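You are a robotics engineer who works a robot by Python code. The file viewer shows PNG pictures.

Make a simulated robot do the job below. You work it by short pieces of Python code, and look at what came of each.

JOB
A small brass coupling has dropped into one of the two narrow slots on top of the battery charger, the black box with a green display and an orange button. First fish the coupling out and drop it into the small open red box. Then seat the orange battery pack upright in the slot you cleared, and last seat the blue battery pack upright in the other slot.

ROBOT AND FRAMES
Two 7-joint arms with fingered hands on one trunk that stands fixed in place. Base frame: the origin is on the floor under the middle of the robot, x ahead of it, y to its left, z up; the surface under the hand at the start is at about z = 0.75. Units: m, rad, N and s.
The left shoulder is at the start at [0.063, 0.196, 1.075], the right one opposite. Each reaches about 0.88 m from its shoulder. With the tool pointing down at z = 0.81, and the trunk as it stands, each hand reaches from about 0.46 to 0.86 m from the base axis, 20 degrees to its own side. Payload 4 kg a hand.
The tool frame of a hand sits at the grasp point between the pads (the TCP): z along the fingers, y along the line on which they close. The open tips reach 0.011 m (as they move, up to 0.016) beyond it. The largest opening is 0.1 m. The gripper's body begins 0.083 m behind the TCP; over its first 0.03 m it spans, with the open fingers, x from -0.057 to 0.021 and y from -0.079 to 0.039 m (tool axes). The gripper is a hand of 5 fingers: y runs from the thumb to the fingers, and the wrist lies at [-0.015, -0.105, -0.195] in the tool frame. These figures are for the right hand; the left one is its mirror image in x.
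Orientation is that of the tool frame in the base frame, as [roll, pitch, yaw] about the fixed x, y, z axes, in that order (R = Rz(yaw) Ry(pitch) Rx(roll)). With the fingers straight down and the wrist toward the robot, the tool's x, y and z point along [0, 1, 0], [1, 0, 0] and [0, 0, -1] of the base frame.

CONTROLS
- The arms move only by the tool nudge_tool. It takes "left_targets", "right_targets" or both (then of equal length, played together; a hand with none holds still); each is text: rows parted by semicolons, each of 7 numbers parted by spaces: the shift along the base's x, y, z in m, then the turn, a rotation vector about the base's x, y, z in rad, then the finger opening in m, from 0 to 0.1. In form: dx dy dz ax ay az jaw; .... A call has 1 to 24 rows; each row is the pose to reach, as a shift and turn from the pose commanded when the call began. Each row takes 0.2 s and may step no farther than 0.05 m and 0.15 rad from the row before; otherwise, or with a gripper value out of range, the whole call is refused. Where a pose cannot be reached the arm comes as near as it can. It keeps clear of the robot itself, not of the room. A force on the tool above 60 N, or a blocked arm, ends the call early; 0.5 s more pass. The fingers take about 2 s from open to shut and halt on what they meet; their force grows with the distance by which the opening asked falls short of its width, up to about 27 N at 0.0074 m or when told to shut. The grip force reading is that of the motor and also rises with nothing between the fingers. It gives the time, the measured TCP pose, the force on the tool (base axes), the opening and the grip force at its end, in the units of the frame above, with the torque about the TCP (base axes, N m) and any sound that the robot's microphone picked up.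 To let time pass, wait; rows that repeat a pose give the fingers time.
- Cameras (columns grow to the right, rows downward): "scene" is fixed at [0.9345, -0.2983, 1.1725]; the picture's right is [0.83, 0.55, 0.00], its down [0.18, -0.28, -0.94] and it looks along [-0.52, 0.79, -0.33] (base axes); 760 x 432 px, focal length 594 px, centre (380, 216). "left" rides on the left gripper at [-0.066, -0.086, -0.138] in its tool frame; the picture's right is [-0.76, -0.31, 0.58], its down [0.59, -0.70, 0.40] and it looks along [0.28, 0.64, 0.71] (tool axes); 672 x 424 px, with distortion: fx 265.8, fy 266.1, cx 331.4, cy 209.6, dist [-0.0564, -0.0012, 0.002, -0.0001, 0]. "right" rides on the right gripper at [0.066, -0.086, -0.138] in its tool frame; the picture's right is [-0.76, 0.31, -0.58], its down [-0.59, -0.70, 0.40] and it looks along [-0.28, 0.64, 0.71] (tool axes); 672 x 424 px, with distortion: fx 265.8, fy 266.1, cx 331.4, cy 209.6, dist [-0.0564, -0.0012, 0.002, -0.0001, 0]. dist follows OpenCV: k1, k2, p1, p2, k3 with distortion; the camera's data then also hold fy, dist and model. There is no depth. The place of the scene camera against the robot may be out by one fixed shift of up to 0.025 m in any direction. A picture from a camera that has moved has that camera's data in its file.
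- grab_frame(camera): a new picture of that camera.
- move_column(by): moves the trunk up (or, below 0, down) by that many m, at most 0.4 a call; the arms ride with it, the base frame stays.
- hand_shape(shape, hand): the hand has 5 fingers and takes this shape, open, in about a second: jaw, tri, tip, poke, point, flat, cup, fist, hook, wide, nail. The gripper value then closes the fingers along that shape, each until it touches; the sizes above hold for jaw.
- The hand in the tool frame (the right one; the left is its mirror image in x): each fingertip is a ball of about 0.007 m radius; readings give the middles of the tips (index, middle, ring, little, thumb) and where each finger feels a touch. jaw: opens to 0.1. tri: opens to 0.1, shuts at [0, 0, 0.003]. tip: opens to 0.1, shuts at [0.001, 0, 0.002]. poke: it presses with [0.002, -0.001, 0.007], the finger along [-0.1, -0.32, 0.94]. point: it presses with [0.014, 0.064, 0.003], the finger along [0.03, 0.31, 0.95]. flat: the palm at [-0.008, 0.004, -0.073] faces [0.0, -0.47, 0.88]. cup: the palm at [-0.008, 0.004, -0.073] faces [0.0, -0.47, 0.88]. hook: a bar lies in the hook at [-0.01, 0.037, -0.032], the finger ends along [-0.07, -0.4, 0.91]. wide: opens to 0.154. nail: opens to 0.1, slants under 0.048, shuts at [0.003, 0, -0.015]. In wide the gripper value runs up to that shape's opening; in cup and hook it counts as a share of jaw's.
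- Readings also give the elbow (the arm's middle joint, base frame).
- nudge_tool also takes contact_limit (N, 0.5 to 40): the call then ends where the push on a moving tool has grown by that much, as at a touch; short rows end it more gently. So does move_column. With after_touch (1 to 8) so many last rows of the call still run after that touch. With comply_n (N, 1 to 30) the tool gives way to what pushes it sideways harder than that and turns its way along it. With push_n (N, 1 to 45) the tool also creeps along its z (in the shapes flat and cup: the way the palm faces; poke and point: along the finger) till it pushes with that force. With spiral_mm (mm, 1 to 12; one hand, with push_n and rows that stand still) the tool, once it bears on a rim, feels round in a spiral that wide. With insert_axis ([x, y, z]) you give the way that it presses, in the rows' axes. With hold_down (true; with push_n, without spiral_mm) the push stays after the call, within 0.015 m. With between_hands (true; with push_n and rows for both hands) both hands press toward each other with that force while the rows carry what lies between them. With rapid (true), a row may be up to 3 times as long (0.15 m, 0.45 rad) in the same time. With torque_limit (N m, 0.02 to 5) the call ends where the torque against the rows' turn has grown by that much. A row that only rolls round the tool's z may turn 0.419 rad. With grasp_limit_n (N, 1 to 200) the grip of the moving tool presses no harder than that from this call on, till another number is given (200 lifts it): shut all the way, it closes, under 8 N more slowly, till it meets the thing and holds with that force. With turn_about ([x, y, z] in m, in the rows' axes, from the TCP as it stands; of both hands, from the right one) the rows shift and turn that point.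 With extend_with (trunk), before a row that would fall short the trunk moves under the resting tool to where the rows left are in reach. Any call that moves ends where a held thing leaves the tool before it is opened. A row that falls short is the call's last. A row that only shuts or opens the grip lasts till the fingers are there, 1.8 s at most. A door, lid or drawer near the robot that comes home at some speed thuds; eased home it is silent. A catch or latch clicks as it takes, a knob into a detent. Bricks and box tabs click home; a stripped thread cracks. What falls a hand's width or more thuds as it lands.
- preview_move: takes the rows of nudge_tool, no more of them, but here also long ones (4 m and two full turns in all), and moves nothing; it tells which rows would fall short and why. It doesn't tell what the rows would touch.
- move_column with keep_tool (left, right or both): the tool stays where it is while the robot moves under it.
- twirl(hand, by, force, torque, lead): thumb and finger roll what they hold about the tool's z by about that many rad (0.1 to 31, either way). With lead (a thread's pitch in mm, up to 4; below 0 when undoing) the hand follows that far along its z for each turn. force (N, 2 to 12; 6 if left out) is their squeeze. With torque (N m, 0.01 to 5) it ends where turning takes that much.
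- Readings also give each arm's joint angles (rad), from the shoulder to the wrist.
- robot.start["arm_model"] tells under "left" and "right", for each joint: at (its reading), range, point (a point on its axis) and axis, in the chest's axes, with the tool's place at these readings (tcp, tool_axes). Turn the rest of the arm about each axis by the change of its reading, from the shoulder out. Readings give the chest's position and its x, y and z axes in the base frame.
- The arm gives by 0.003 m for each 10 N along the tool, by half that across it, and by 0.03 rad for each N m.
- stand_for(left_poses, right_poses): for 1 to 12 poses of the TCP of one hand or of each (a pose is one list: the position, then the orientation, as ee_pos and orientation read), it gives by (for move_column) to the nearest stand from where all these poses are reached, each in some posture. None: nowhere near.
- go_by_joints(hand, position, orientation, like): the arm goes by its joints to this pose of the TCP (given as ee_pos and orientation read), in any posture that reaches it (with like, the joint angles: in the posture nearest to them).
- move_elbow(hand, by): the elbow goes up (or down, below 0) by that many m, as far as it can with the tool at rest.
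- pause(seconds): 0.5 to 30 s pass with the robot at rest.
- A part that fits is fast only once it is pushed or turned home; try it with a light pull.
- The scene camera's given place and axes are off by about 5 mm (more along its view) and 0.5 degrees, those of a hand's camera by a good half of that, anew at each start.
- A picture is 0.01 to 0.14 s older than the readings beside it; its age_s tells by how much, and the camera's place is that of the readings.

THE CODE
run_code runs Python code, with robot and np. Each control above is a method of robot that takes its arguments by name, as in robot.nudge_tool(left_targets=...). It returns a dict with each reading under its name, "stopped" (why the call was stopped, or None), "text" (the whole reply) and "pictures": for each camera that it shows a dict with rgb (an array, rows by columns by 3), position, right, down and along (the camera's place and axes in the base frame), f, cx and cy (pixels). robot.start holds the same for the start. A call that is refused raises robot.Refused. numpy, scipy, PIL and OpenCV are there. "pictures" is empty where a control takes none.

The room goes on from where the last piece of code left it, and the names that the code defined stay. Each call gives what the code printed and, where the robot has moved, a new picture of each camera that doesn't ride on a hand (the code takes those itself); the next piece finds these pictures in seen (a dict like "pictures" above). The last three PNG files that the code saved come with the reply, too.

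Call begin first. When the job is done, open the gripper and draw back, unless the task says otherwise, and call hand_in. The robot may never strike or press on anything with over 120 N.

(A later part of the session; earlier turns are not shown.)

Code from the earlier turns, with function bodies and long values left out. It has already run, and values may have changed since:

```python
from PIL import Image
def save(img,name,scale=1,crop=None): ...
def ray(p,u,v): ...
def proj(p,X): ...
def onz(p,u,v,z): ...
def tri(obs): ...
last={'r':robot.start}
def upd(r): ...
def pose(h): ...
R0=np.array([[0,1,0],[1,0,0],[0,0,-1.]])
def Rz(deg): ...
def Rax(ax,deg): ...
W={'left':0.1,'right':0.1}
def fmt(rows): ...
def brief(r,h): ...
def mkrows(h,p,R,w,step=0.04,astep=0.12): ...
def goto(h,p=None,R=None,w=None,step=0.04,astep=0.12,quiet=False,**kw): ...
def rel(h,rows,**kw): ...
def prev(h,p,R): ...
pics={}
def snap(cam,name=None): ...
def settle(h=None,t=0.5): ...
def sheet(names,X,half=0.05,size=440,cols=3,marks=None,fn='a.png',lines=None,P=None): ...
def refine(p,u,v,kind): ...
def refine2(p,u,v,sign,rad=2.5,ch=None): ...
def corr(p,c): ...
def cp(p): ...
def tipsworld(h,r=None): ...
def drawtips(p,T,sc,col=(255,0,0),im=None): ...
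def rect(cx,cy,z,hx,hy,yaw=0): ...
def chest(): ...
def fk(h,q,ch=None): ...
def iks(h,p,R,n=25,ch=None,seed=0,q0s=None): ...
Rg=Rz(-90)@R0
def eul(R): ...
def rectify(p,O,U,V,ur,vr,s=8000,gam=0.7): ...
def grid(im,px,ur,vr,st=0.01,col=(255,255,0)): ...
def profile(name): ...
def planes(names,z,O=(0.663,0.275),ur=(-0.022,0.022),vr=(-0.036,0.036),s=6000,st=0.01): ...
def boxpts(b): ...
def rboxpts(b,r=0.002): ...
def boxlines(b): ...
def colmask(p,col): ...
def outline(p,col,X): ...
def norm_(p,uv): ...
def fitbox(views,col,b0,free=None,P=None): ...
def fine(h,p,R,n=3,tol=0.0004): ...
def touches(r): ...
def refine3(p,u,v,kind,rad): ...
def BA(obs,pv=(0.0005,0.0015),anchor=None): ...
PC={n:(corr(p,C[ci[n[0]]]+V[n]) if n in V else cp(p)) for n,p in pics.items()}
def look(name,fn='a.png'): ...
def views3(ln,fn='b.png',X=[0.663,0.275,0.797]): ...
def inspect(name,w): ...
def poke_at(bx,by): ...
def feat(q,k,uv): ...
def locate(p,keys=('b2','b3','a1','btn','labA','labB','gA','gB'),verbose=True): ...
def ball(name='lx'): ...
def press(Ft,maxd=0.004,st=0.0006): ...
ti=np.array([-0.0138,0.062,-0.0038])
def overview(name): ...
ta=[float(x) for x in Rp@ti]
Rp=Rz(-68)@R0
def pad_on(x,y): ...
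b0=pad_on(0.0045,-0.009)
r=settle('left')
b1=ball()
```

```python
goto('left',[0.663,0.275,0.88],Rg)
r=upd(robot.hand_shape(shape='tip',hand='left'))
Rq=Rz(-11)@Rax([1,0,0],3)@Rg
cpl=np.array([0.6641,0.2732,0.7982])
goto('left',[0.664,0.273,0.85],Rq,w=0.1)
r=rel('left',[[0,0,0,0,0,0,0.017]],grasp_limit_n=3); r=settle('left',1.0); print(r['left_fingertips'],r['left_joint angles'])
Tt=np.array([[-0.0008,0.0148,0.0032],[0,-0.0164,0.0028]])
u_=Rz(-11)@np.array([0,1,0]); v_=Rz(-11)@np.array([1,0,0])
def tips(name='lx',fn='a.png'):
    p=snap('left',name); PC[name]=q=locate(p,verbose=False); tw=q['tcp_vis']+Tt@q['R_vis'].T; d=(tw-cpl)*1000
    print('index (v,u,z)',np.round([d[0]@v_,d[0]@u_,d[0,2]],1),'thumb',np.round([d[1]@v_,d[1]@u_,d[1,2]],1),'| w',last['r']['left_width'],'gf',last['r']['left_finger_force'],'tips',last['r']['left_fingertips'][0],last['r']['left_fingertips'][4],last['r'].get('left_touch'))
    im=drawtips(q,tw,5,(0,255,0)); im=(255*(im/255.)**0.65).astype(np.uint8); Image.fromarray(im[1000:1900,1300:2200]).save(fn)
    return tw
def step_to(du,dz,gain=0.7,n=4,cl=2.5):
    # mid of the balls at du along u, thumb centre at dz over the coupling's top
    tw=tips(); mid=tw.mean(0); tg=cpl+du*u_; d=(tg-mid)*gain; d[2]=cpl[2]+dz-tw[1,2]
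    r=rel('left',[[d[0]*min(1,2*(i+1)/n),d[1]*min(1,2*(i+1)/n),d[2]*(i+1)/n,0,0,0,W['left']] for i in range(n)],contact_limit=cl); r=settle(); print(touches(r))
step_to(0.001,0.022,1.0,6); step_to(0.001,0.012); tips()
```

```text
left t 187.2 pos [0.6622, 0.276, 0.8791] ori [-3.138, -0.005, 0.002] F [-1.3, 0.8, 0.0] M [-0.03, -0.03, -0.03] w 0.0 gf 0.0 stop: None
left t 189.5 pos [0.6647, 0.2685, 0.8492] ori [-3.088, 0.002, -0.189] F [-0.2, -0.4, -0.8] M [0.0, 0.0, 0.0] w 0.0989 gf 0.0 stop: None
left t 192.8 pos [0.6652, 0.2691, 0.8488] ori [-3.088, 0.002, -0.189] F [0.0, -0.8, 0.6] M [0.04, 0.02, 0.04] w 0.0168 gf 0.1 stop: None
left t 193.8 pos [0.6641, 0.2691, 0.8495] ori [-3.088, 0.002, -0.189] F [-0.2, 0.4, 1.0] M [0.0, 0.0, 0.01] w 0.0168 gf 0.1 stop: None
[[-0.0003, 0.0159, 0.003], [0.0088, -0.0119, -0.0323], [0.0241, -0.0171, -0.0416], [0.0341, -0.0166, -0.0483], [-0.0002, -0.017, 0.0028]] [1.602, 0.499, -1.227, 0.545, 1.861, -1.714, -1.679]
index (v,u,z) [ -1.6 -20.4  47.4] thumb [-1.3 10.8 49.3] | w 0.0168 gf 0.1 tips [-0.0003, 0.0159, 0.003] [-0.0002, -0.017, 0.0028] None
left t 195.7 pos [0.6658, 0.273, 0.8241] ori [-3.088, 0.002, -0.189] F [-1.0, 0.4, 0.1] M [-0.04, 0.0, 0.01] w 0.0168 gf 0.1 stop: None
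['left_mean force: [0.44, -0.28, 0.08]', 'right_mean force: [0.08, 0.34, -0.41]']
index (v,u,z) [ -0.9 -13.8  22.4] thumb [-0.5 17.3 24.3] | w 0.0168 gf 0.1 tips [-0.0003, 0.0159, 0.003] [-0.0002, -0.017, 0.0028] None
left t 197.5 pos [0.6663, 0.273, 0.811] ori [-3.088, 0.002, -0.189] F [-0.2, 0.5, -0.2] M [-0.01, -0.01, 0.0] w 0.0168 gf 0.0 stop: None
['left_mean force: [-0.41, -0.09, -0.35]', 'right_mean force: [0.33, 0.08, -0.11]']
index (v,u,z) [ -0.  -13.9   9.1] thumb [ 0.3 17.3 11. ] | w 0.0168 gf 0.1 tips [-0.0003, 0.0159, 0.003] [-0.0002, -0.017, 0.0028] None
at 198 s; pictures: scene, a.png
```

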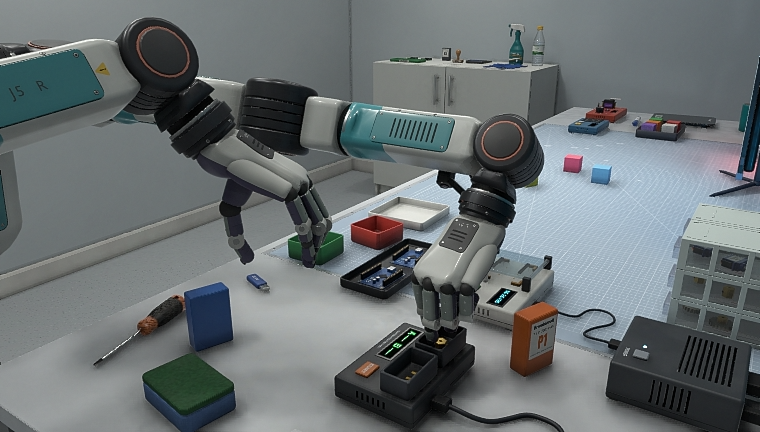

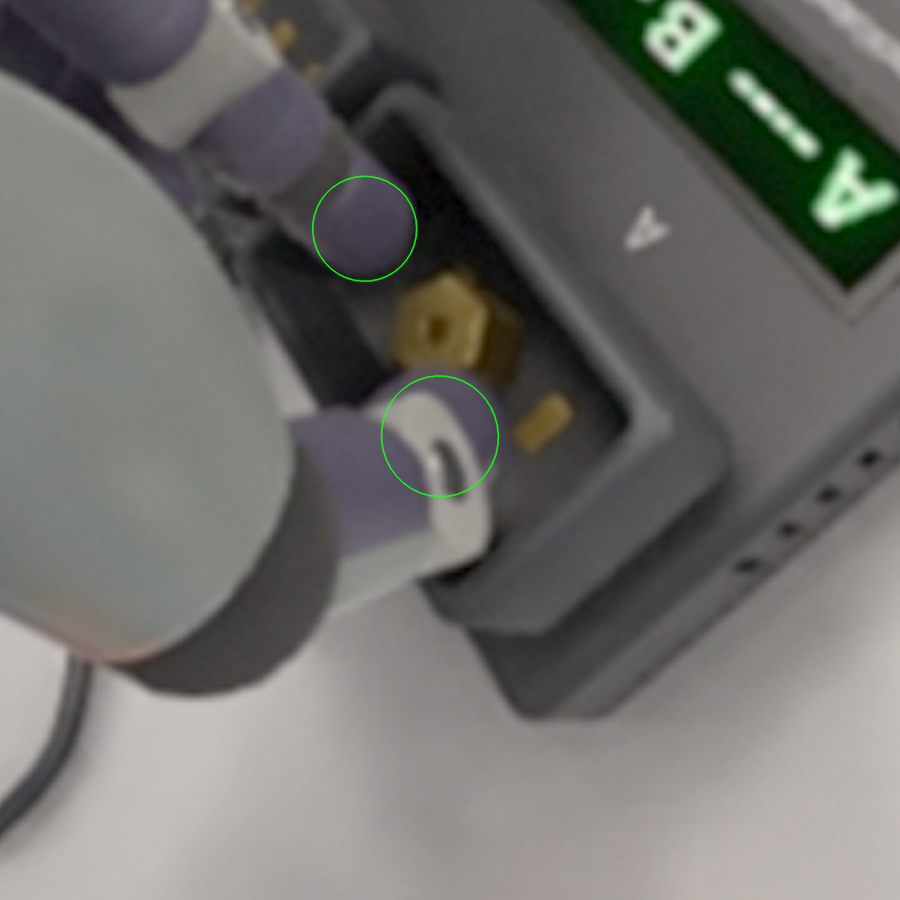

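```python
Tt=np.array([[-0.0006,0.0155,0.0031],[0,-0.0164,0.0028]])
step_to(0.0,0.0035,0.7,6); tips()
```

```text
index (v,u,z) [  0.2 -14.6   9.2] thumb [ 0.3 17.3 11.1] | w 0.0168 gf 0.1 tips [-0.0003, 0.0159, 0.003] [-0.0002, -0.017, 0.0028] None
left t 199.5 pos [0.6663, 0.2733, 0.8041] ori [-3.088, 0.002, -0.189] F [-0.2, 0.7, -0.2] M [0.01, -0.01, 0.01] w 0.0168 gf 0.0 stop: None
['left_mean force: [0.1, 0.19, -0.56]', 'right_mean force: [-0.4, 0.12, 0.32]']
index (v,u,z) [ -0.4 -15.5   2. ] thumb [-0.3 16.4  3.9] | w 0.0168 gf 0.0 tips [-0.0003, 0.0159, 0.003] [-0.0002, -0.017, 0.0028] None
at 200 s; pictures: scene, a.png
```

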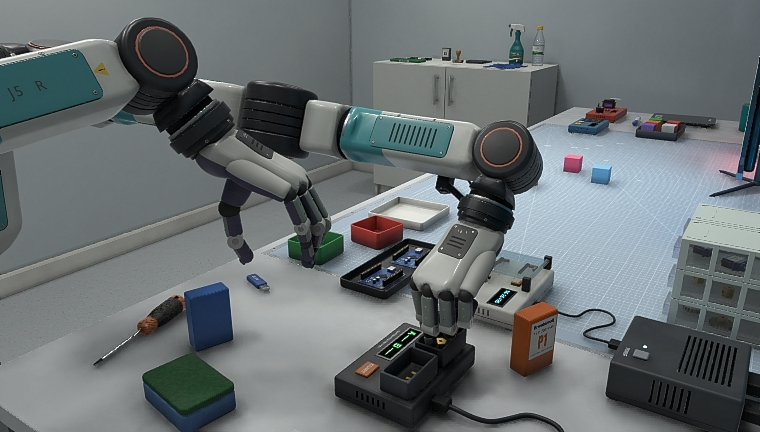

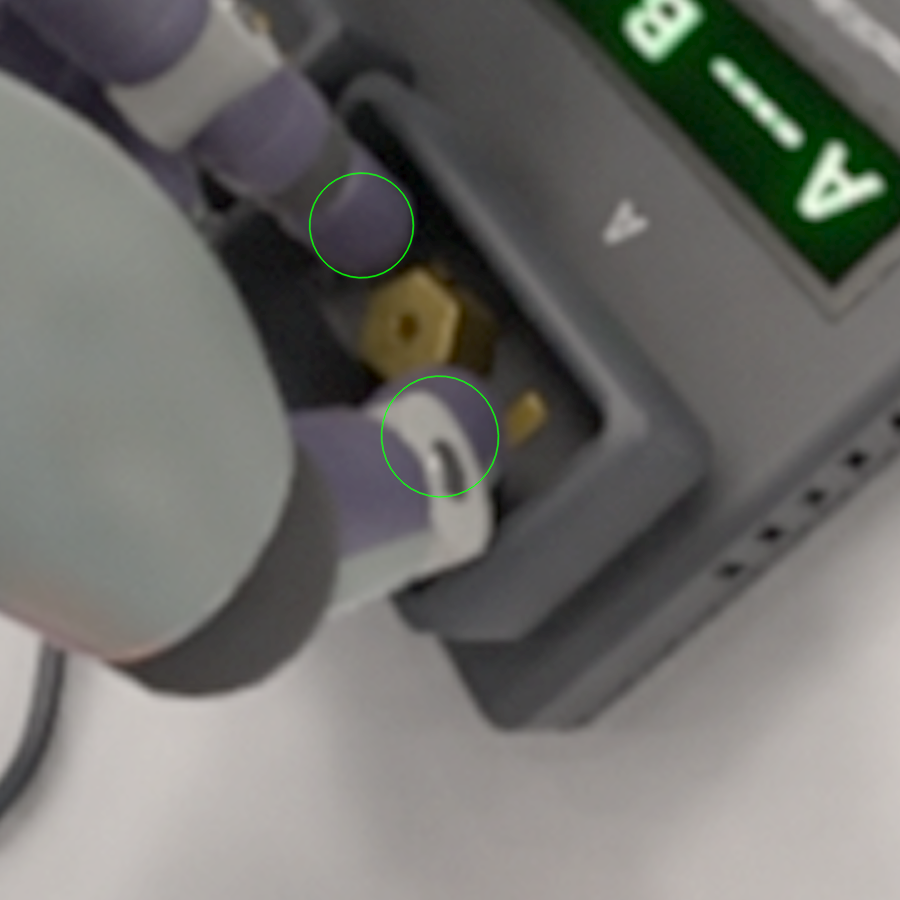

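```python
d=-0.0010*u_
r=rel('left',[[d[0]*min(1,(i+1)/4),d[1]*min(1,(i+1)/4),-0.0062*(i+1)/8,0,0,0,0.017] for i in range(8)],contact_limit=2.5); print(touches(r)); tips()
```

```text
left t 202.3 pos [0.6657, 0.2733, 0.7973] ori [-3.089, 0.001, -0.188] F [0.2, 0.6, -0.2] M [-0.07, 0.03, -0.01] w 0.0163 gf 0.0 stop: None
[]
index (v,u,z) [ -1.  -16.9  -4.6] thumb [-0.9 14.9 -2.7] | w 0.0163 gf 0.0 tips [-0.0008, 0.0147, 0.0027] [-0.0002, -0.017, 0.0028] None
at 202 s; pictures: scene, a.png
```

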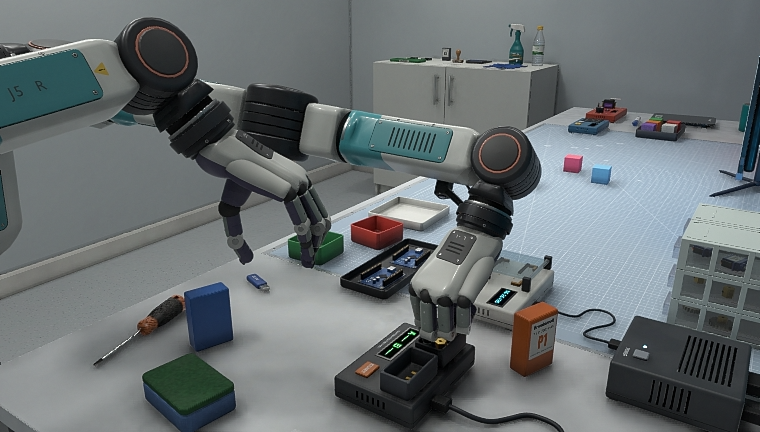

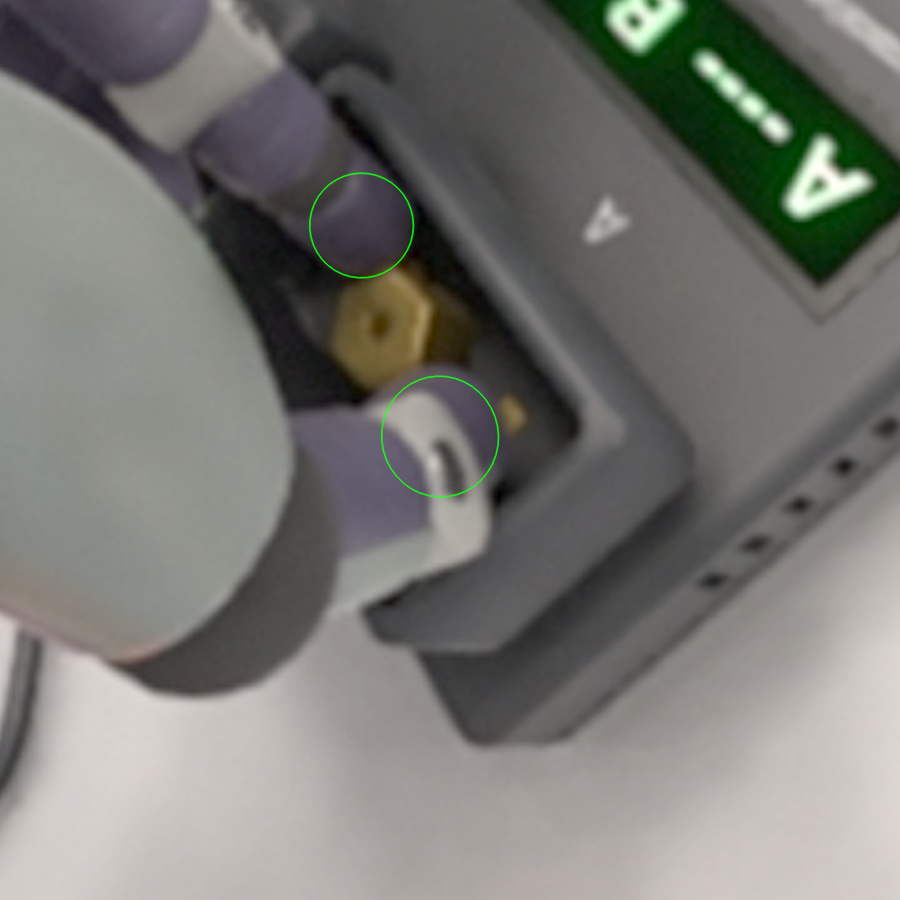

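```python
d=0.0012*v_
r=rel('left',[[d[0],d[1],-0.0006,0,0,0,0.017]]*2,contact_limit=2.5); print(touches(r)); tips()
r=rel('left',[[0,0,0,0,0,0,0.0]],grasp_limit_n=4); print(touches(r)); r=settle('left',1.0); tips(fn='b.png')
```

```text
left t 203.9 pos [0.6674, 0.2721, 0.7987] ori [-3.089, 0.001, -0.188] F [-0.2, 1.8, 0.2] M [-0.03, -0.01, 0.01] w 0.0241 gf 0.2 stop: stopped in row 2 (left hand): the force on the tool changed by as much as was asked; the commanded pose now lies on the row's line, as far along as the tool got
['left_touch: [[-0.0007, 0.0239, -0.0094], -, -, -, -]', "stopped in row 2 (left hand): the force on the tool changed by as much as was asked; the commanded pose now lies on the row's line, as far along as the tool got"]
index (v,u,z) [  0.3 -17.9  -4.2] thumb [ 0.5 14.  -2.4] | w 0.0241 gf 0.2 tips [-0.0012, 0.0141, 0.003] [-0.0002, -0.017, 0.0028] [[-0.0007, 0.0239, -0.0094], None, None, None, None]
left t 206.1 pos [0.6669, 0.2719, 0.7983] ori [-3.089, 0.001, -0.188] F [-0.8, 1.4, 1.3] M [0.0, 0.0, 0.0] w 0.0168 gf 4.0 stop: None
['left_mean force: [-0.09, 0.23, 0.56]', 'left_touch: [[-0.0006, 0.0095, 0.0026], -, -, -, [-0.0002, -0.0025, 0.0016]]', 'right_mean force: [-0.19, 0.08, 0.32]']
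left t 207.1 pos [0.6675, 0.2719, 0.7982] ori [-3.089, 0.001, -0.188] F [0.5, 0.3, 1.5] M [0.0, -0.02, 0.03] w 0.0164 gf 3.4 stop: None
index (v,u,z) [  0.4 -17.4  -3.3] thumb [ 0.6 14.5 -1.4] | w 0.0164 gf 3.4 tips [-0.0012, 0.0141, 0.003] [-0.0004, -0.0101, 0.002] [[-0.0019, 0.0088, 0.0031], None, None, None, [0.0005, -0.0038, 0.0017]]
at 207 s; pictures: scene, a.png, b.png
```

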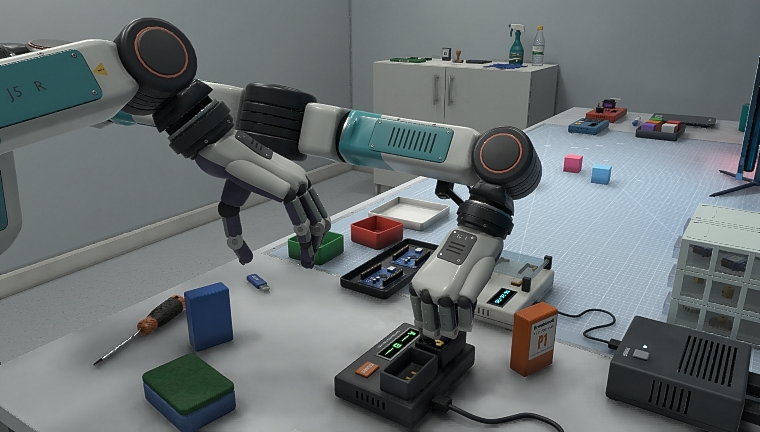

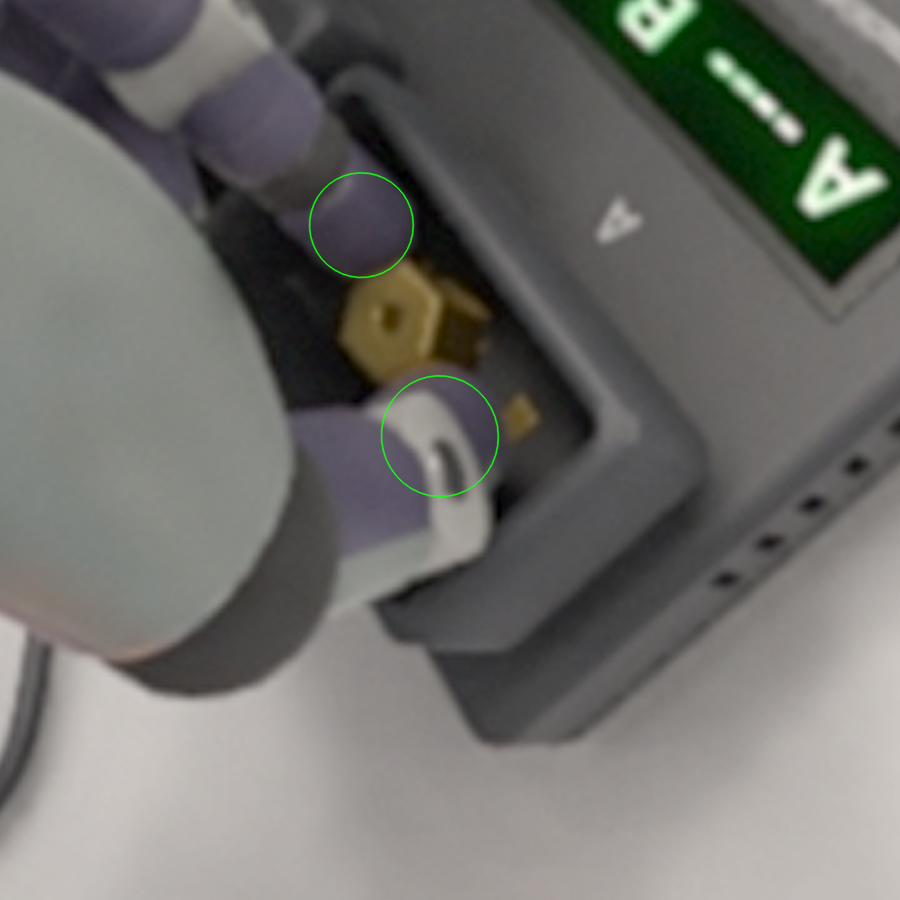

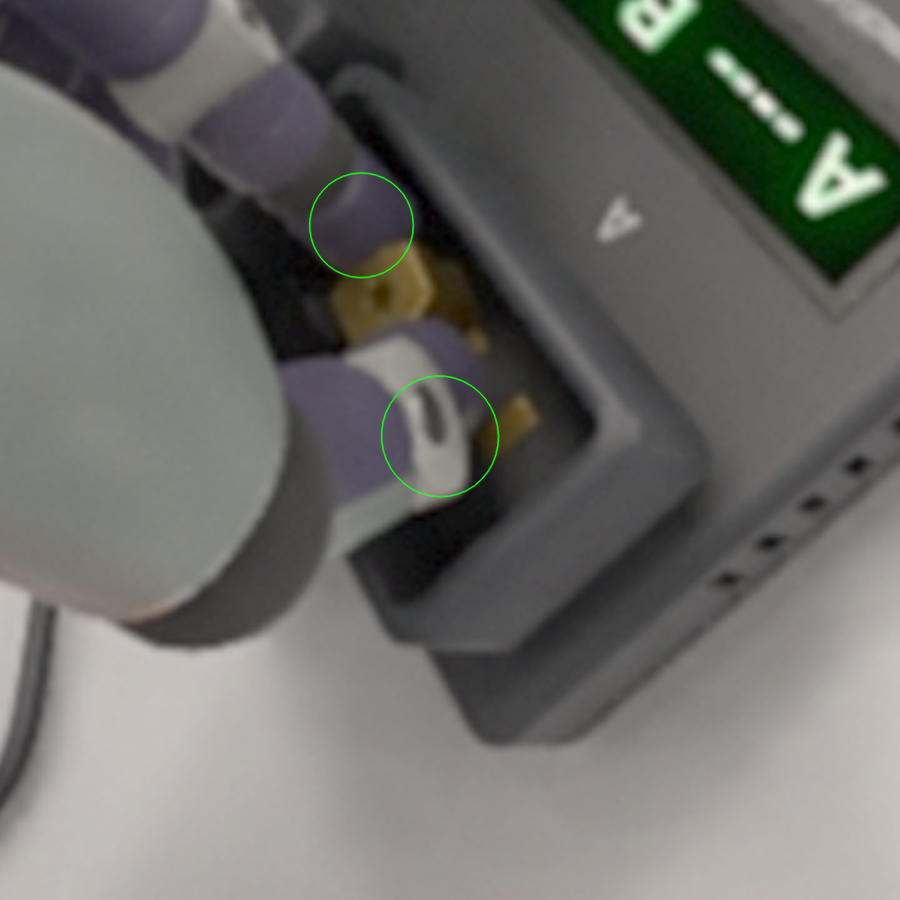

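```python
r=rel('left',[[0,0.0015*min(1,(i+1)/3),z,0,0,0,0.0] for i,z in enumerate([0.001,0.003,0.006,0.01,0.015,0.02,0.027,0.035])]); print(touches(r)); r=settle('left'); tips(); views3('lx',X=[0.665,0.272,0.815])
```

```text
left t 209.2 pos [0.6678, 0.2734, 0.8332] ori [-3.087, 0.003, -0.188] F [-0.2, -0.7, -0.8] M [0.0, -0.01, 0.02] w 0.009 gf 3.9 stop: None
['left_touch: [[0.0, 0.0089, 0.0024], -, -, -, [-0.0018, -0.0027, 0.0027]]']
left t 209.7 pos [0.6677, 0.2738, 0.8329] ori [-3.087, 0.003, -0.188] F [0.3, -0.3, -0.4] M [0.0, -0.01, 0.02] w 0.009 gf 4.2 stop: None
index (v,u,z) [  0.5 -16.   29.5] thumb [ 0.6 15.9 31.4] | w 0.009 gf 4.2 tips [-0.0012, 0.0141, 0.003] [-0.001, -0.0089, 0.0032] [[-0.001, 0.0094, 0.0029], None, None, None, [-0.0007, -0.0028, 0.0028]]
at 210 s; pictures: scene, a.png, b.png
```

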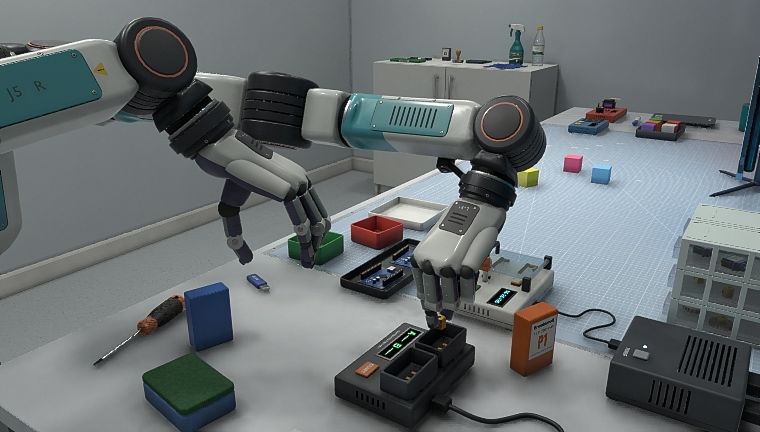

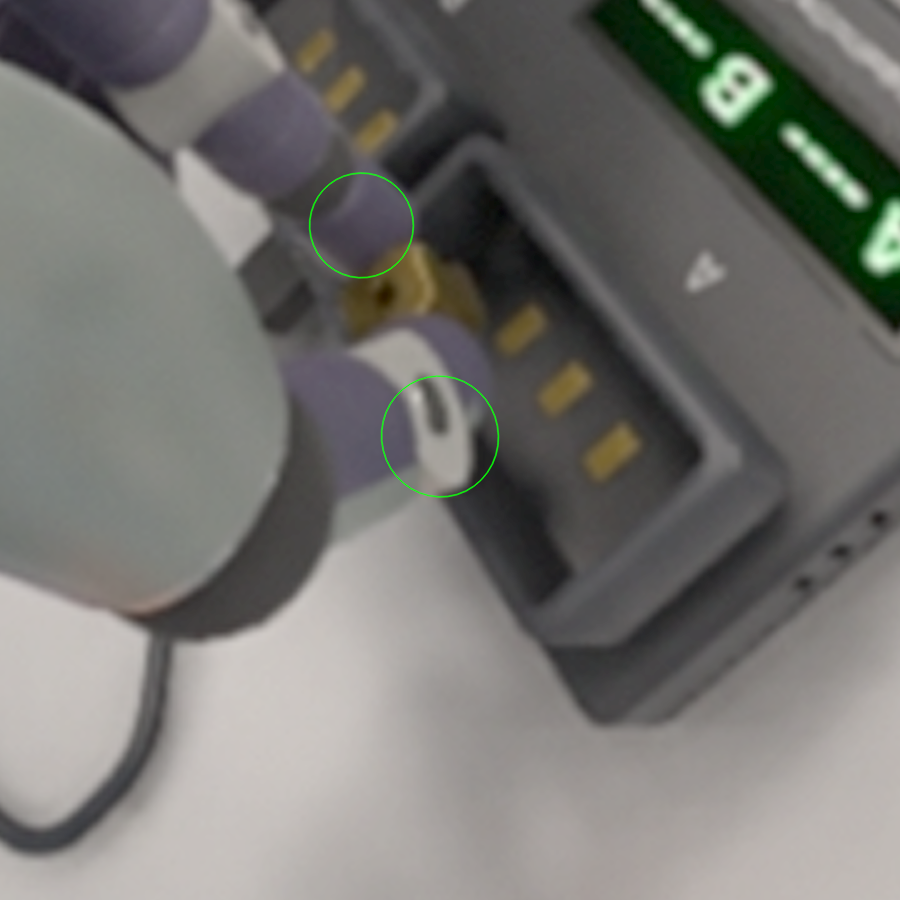

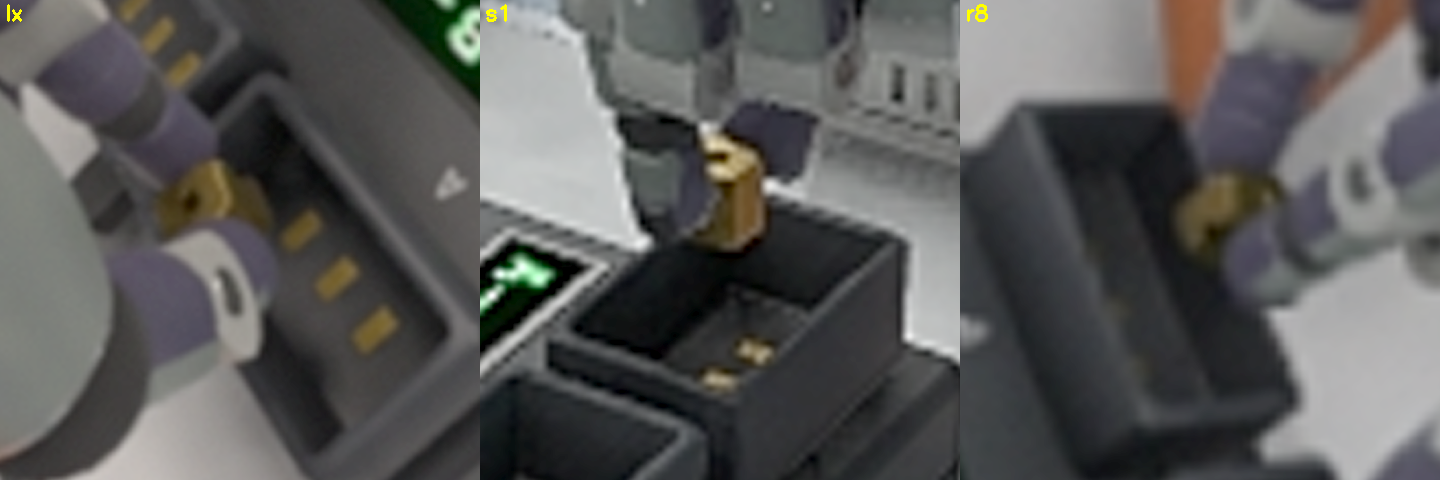

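```python
print(onz(PC['s0'],377,223,0.785))
prev('left',[0.38,0.60,0.87],Rz(-40)@R0)
r=goto('left',[0.63,0.29,0.87],None,step=0.015); print(touches(r))
if not r['stopped']:
    r=goto('left',[0.47,0.50,0.88],Rz(-55)@R0,step=0.02,astep=0.06); print(touches(r),r['left_joint angles'])
    p=snap('left','l22'); save(p['rgb'],'a.png',2)
if not r['stopped']:
    r=goto('left',[0.39,0.60,0.87],Rz(-40)@R0,step=0.02,astep=0.06); print(touches(r),r['left_joint angles']); settle()
    p=snap('left','l23'); save(p['rgb'],'b.png',2)
```

```text
[0.3599 0.5995 0.785 ]
every row is in reach
left fingertips at the last pose, as now bent (base frame): [[0.389, 0.589, 0.867], [0.373, 0.615, 0.914], [0.38, 0.628, 0.921], [0.386, 0.635, 0.928], [0.371, 0.604, 0.867]]
left t 210.9 pos [0.6302, 0.288, 0.8707] ori [-3.087, 0.003, -0.188] F [-0.3, -0.1, 0.0] M [-0.02, -0.04, 0.03] w 0.0101 gf 4.1 stop: None
['left_touch: [[0.0, 0.0095, 0.0029], -, -, -, [0.0004, -0.0029, 0.0024]]']
left t 214.1 pos [0.4681, 0.5005, 0.8795] ori [-3.141, -0.001, 0.61] F [-0.4, 0.2, -0.4] M [0.01, -0.01, 0.01] w 0.0109 gf 4.5 stop: None
['left_touch: [[0.0005, 0.0102, 0.0032], -, -, -, [-0.0002, -0.0025, 0.0027]]'] [1.187, 1.527, -1.002, 1.449, 2.115, -1.293, -1.119]
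left t 216.6 pos [0.3917, 0.6002, 0.8675] ori [3.138, 0.001, 0.873] F [0.6, -0.6, 0.0] M [0.02, -0.04, 0.01] w 0.0093 gf 4.0 stop: None
['left_touch: [[-0.0013, 0.0093, 0.0033], -, -, -, [0.0006, -0.0034, 0.0034]]'] [1.241, 1.761, -1.232, 1.386, 2.29, -1.18, -1.22]
at 217 s; pictures: scene, a.png, b.png
```

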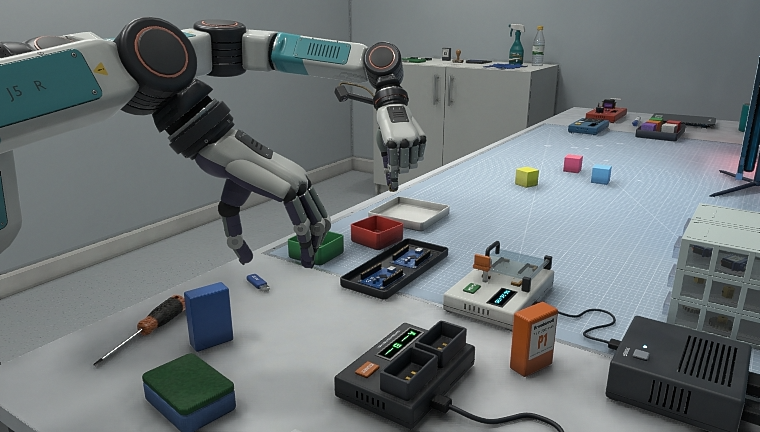

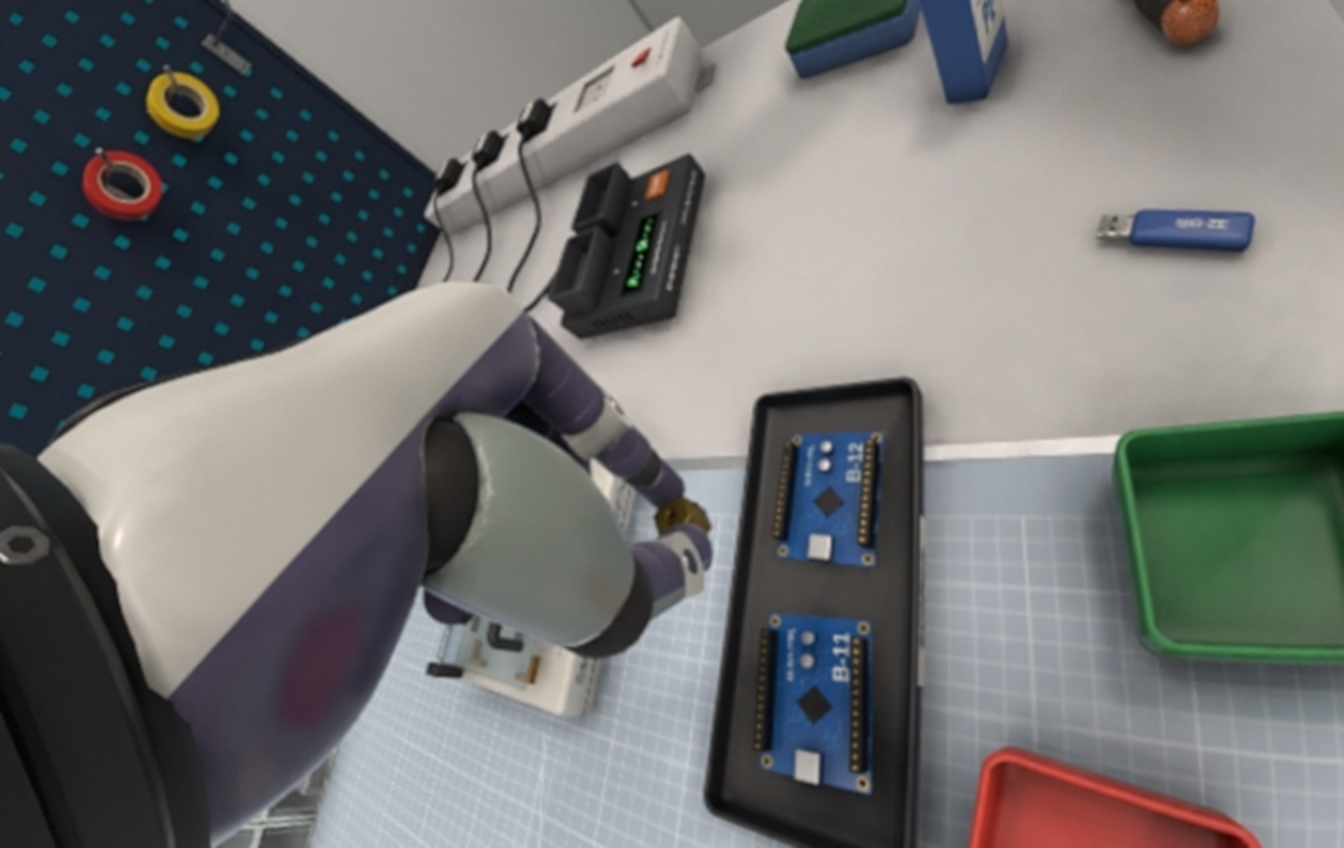

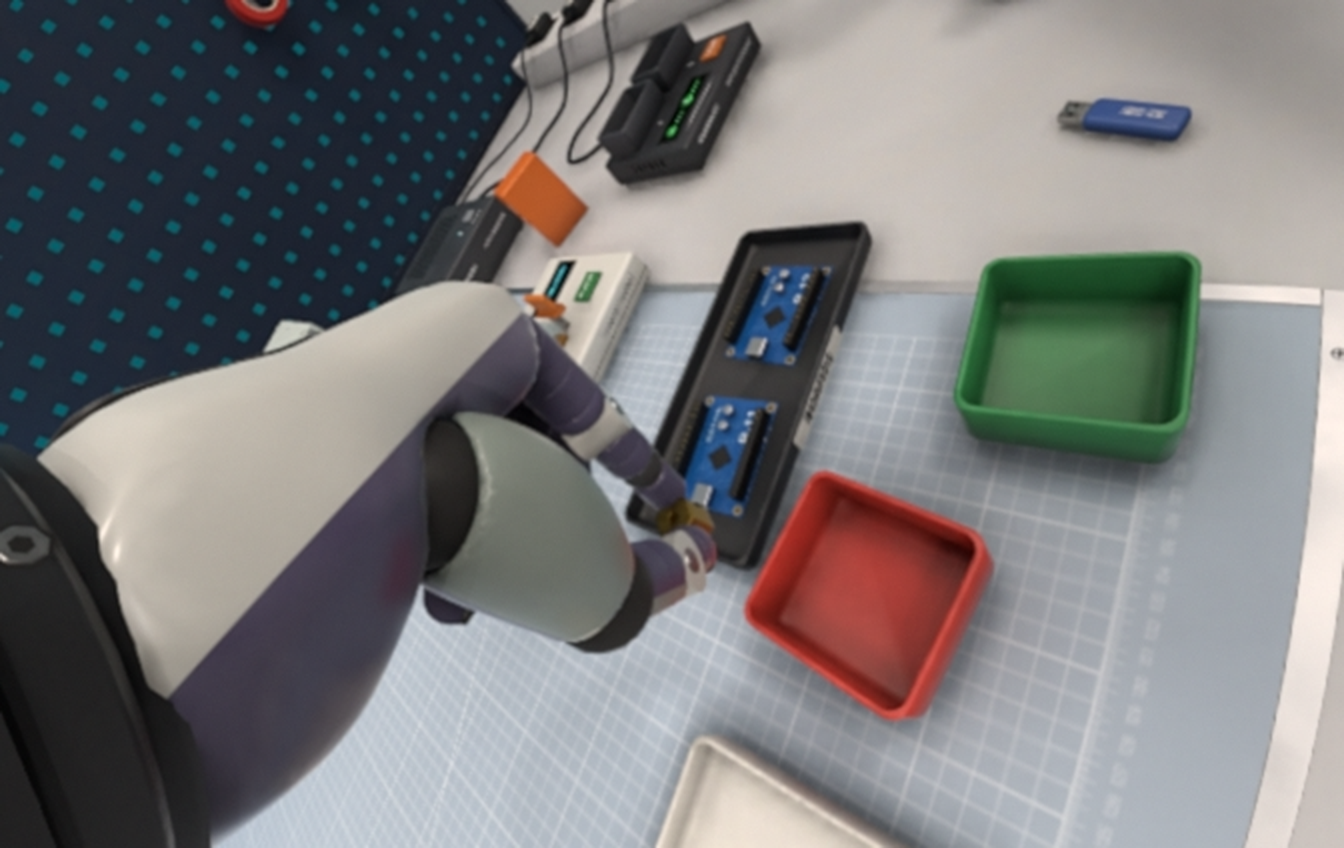

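```python
q=cp(pics['l23']); q2=cp(pics['l22'])
print(tri([(q,410,237),(q2,498.5,376),(PC['s0'],378.7,233)]))
cs=np.array([onz(q,u/2,v/2,0.787) for u,v in [(820,472),(992,545),(908,720),(745,612)]]); print(cs,cs.mean(0),np.linalg.norm(cs-np.roll(cs,1,0),axis=1))
print(tri([(q,496,272.5),(PC['s0'],351.2,225)]),tri([(q,454,360),(PC['s0'],376.2,215.5)]),tri([(q,372.5,306),(PC['s0'],403.2,222.5)]))
```

```text
(array([0.3905, 0.5538, 0.7851]), [0.0012, 0.002, 0.0029])
[[0.3886 0.5533 0.787 ]
 [0.3179 0.5644 0.787 ]
 [0.3278 0.6307 0.787 ]
 [0.3998 0.6211 0.787 ]] [0.3585 0.5924 0.787 ] [0.0687 0.0716 0.0671 0.0726]
(array([0.3207, 0.5654, 0.7834]), [0.0029, 0.0029]) (array([0.3313, 0.6333, 0.7837]), [0.0036, 0.0036]) (array([0.4018, 0.6224, 0.7866]), [0.002, 0.002])
at 217 s; pictures: none, as the robot has not moved
```

```python
Rb=Rz(-52)@R0
c=np.array([0.3595,0.593,0])+Rb[:,1]*0.001
r=goto('left',[c[0],c[1],0.825],Rb,step=0.02,astep=0.06); settle()
r=goto('left',[c[0],c[1],0.781],Rb,step=0.005,contact_limit=3); print(touches(r))
p=snap('left','l24'); save(p['rgb'],'a.png',2)
r=rel('left',[[0,0,0,0,0,0,0.024]]); r=settle('left'); print(touches(r),r['left_fingertips'])
r=rel('left',[[0,0,0.01*(i+1),0,0,0,0.024] for i in range(8)]); print(touches(r))
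p=snap('left','l25'); save(p['rgb'],'b.png',2)
```

```text
left t 218.4 pos [0.3589, 0.5936, 0.8259] ori [-3.139, -0.002, 0.665] F [-0.1, -0.1, -1.6] M [-0.01, 0.02, -0.01] w 0.0082 gf 3.9 stop: None
left t 221.1 pos [0.3603, 0.5908, 0.7829] ori [-3.14, 0.0, 0.667] F [0.1, -0.5, -0.6] M [0.01, 0.02, 0.02] w 0.0082 gf 4.3 stop: None
['left_touch: [[-0.0009, 0.0093, 0.0034], -, -, -, [-0.0016, -0.0028, 0.0022]]']
left t 222.8 pos [0.3603, 0.5905, 0.7831] ori [-3.138, 0.0, 0.667] F [0.4, -0.3, 0.3] M [0.01, -0.03, 0.02] w 0.0225 gf 0.0 stop: None
left t 223.3 pos [0.3605, 0.5905, 0.783] ori [-3.138, 0.0, 0.667] F [-0.3, -0.3, 0.1] M [-0.01, -0.01, -0.02] w 0.0225 gf 0.1 stop: None
['left_mean force: [-0.45, -0.27, 0.1]', 'right_mean force: [0.06, -0.05, -0.06]'] [[0.0004, 0.0189, 0.0036], [0.0096, -0.0121, -0.0317], [0.0238, -0.0172, -0.0411], [0.0336, -0.0165, -0.0491], [-0.0008, -0.0199, 0.0033]]
left t 225.3 pos [0.3608, 0.5913, 0.862] ori [-3.138, -0.001, 0.667] F [0.4, 0.0, 0.5] M [0.0, 0.0, 0.01] w 0.0225 gf 0.0 stop: None
[]
at 225 s; pictures: scene, a.png, b.png
```

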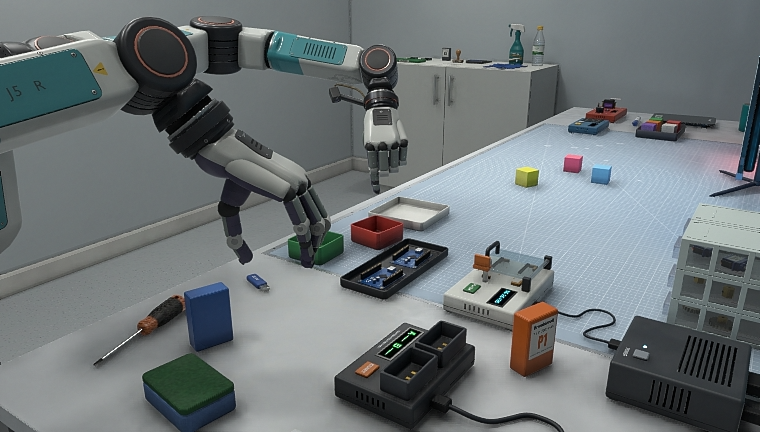

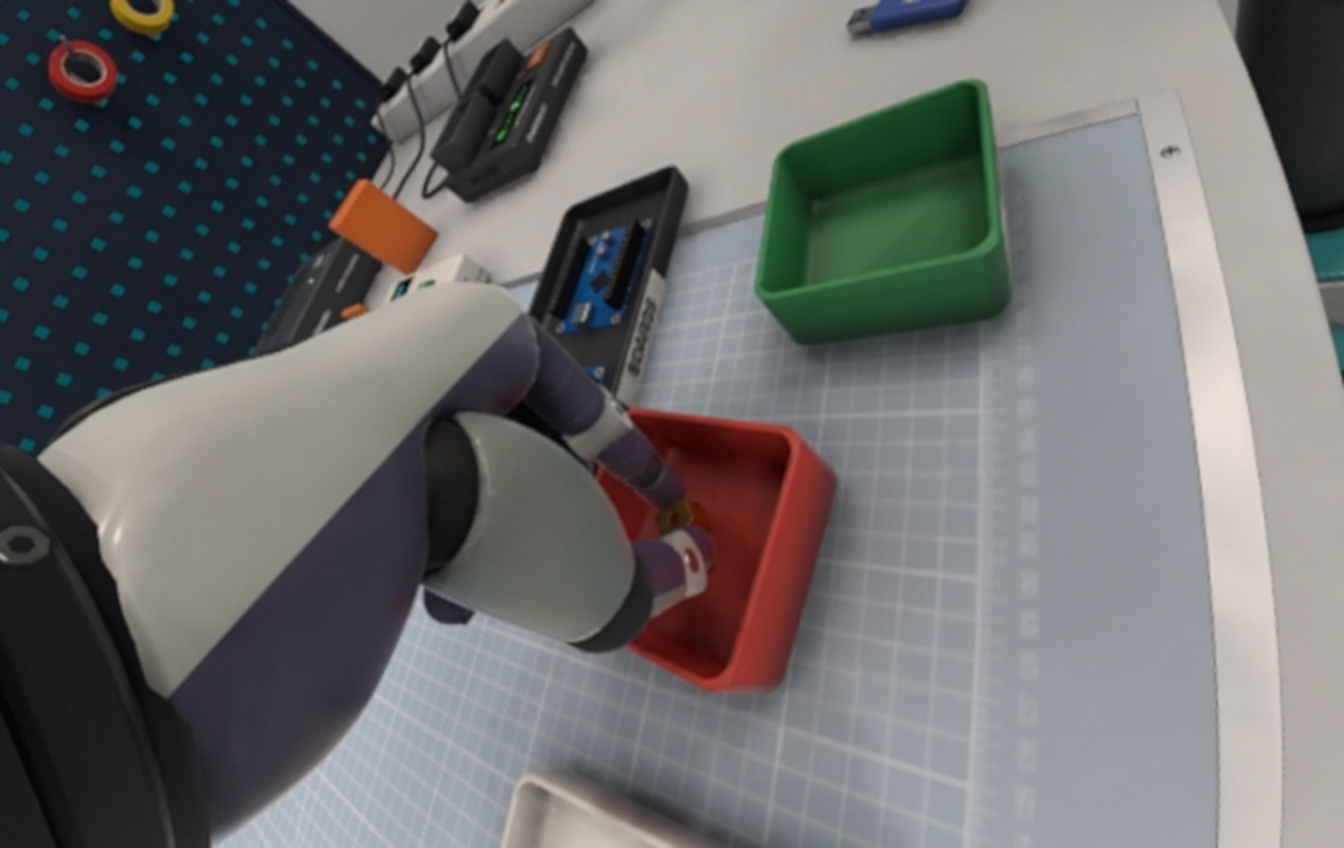

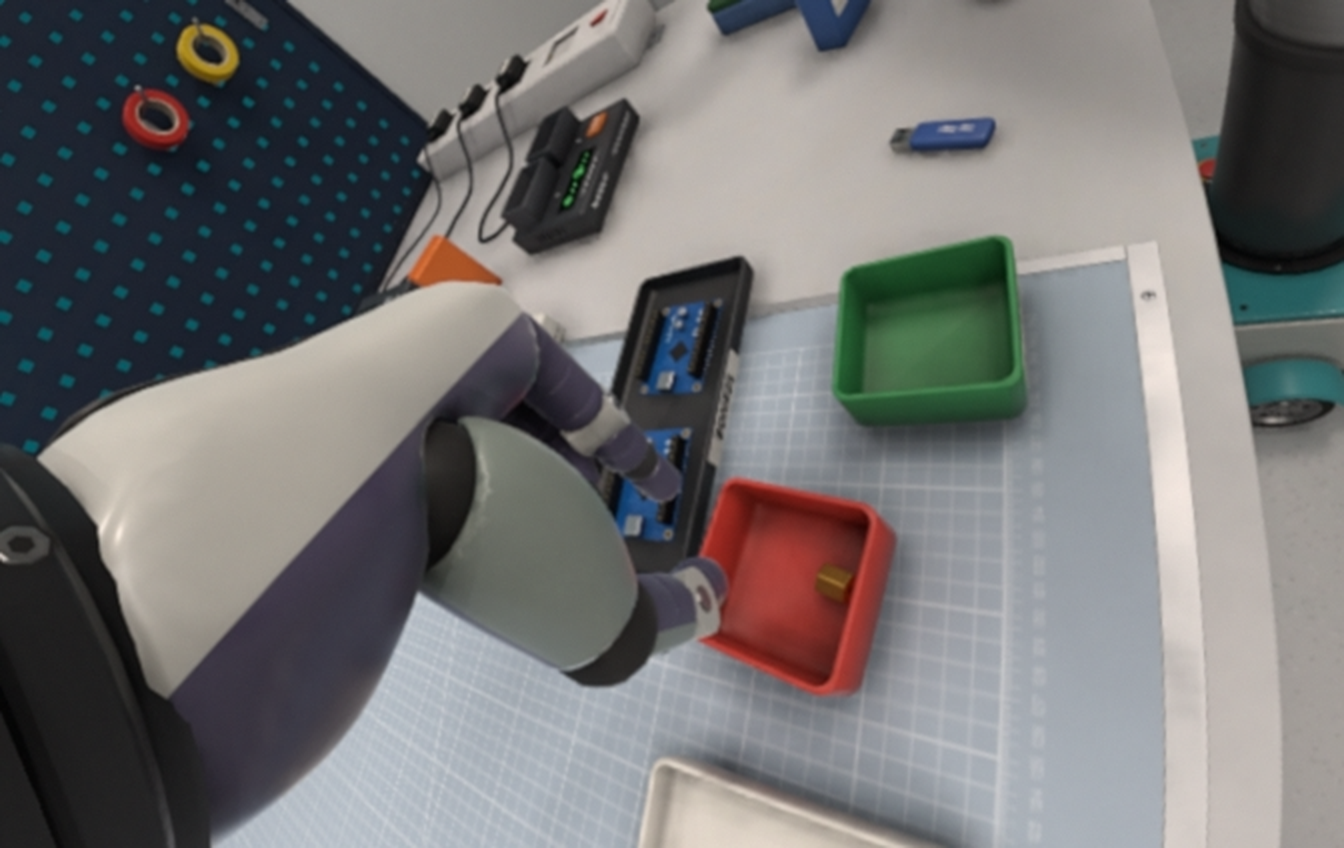

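```python
goto('left',[0.45,0.50,0.94],Rz(-30)@R0)
r=upd(robot.hand_shape(shape='tri',hand='left')); W['left']=0.1
Ro=Rz(-22)@R0
prev('left',[0.752,0.351,0.812],Ro)
goto('left',[0.70,0.38,0.93],Ro,w=0.06,grasp_limit_n=15); r=settle('left'); print(r['left_fingertips'],r['left_joint angles'])
p=snap('left','l26'); PC['l26']=locate(p); save(p['rgb'],'a.png',2)
goto('left',[0.77,0.37,0.89],Ro); r=settle('left'); print(r['left_fingertips'],r['left_joint angles'])
p=snap('left','l27'); PC['l27']=locate(p); save(p['rgb'],'b.png',2)
```

```text
left t 226.6 pos [0.4502, 0.4988, 0.9395] ori [3.138, -0.003, 1.043] F [0.4, 0.1, 0.2] M [0.02, 0.0, 0.0] w 0.0225 gf 0.1 stop: None
every row is in reach
left fingertips at the last pose, as now bent (base frame): [[0.8, 0.324, 0.813], [0.803, 0.34, 0.808], [0.745, 0.38, 0.854], [0.749, 0.388, 0.862], [0.699, 0.373, 0.809]]
left t 229.6 pos [0.6981, 0.3809, 0.931] ori [3.14, 0.003, 1.19] F [-1.0, 1.0, 1.4] M [-0.01, 0.0, -0.03] w 0.0598 gf 0.0 stop: None
left t 230.1 pos [0.6991, 0.3783, 0.9305] ori [-3.14, 0.003, 1.185] F [-1.1, -0.4, 0.2] M [-0.03, 0.01, 0.03] w 0.0598 gf 0.1 stop: None
[[-0.0096, 0.0375, 0.0042], [0.0083, 0.0373, 0.0044], [0.0239, -0.0163, -0.0414], [0.0336, -0.0165, -0.0491], [-0.0003, -0.0376, 0.0033]] [1.51, 0.871, -0.955, 1.098, 1.391, -1.274, -0.257]
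used ['b2', 'b3', 'a1', 'btn', 'labA', 'labB', 'gA', 'gB'] res 0.8 tcp read [0.6991 0.3783 0.9305] vis [0.6966 0.3804 0.9289]
left t 231.5 pos [0.7699, 0.3715, 0.8913] ori [3.137, -0.002, 1.187] F [0.1, 0.0, -0.2] M [0.02, 0.01, 0.0] w 0.0598 gf 0.0 stop: None
left t 232.0 pos [0.77, 0.3712, 0.8913] ori [3.137, 0.0, 1.187] F [0.4, 0.7, -0.1] M [-0.03, 0.04, -0.01] w 0.0598 gf 0.0 stop: None
[[-0.0096, 0.0375, 0.0042], [0.0083, 0.0373, 0.0044], [0.0239, -0.0163, -0.0414], [0.0336, -0.0165, -0.0491], [-0.0003, -0.0376, 0.0033]] [1.599, 0.567, -0.955, 0.524, 1.36, -1.176, -0.546]
used ['a1', 'labA'] res 3.4 tcp read [0.77   0.3712 0.8913] vis [0.767  0.3713 0.889 ]
at 232 s; pictures: scene, a.png, b.png
```

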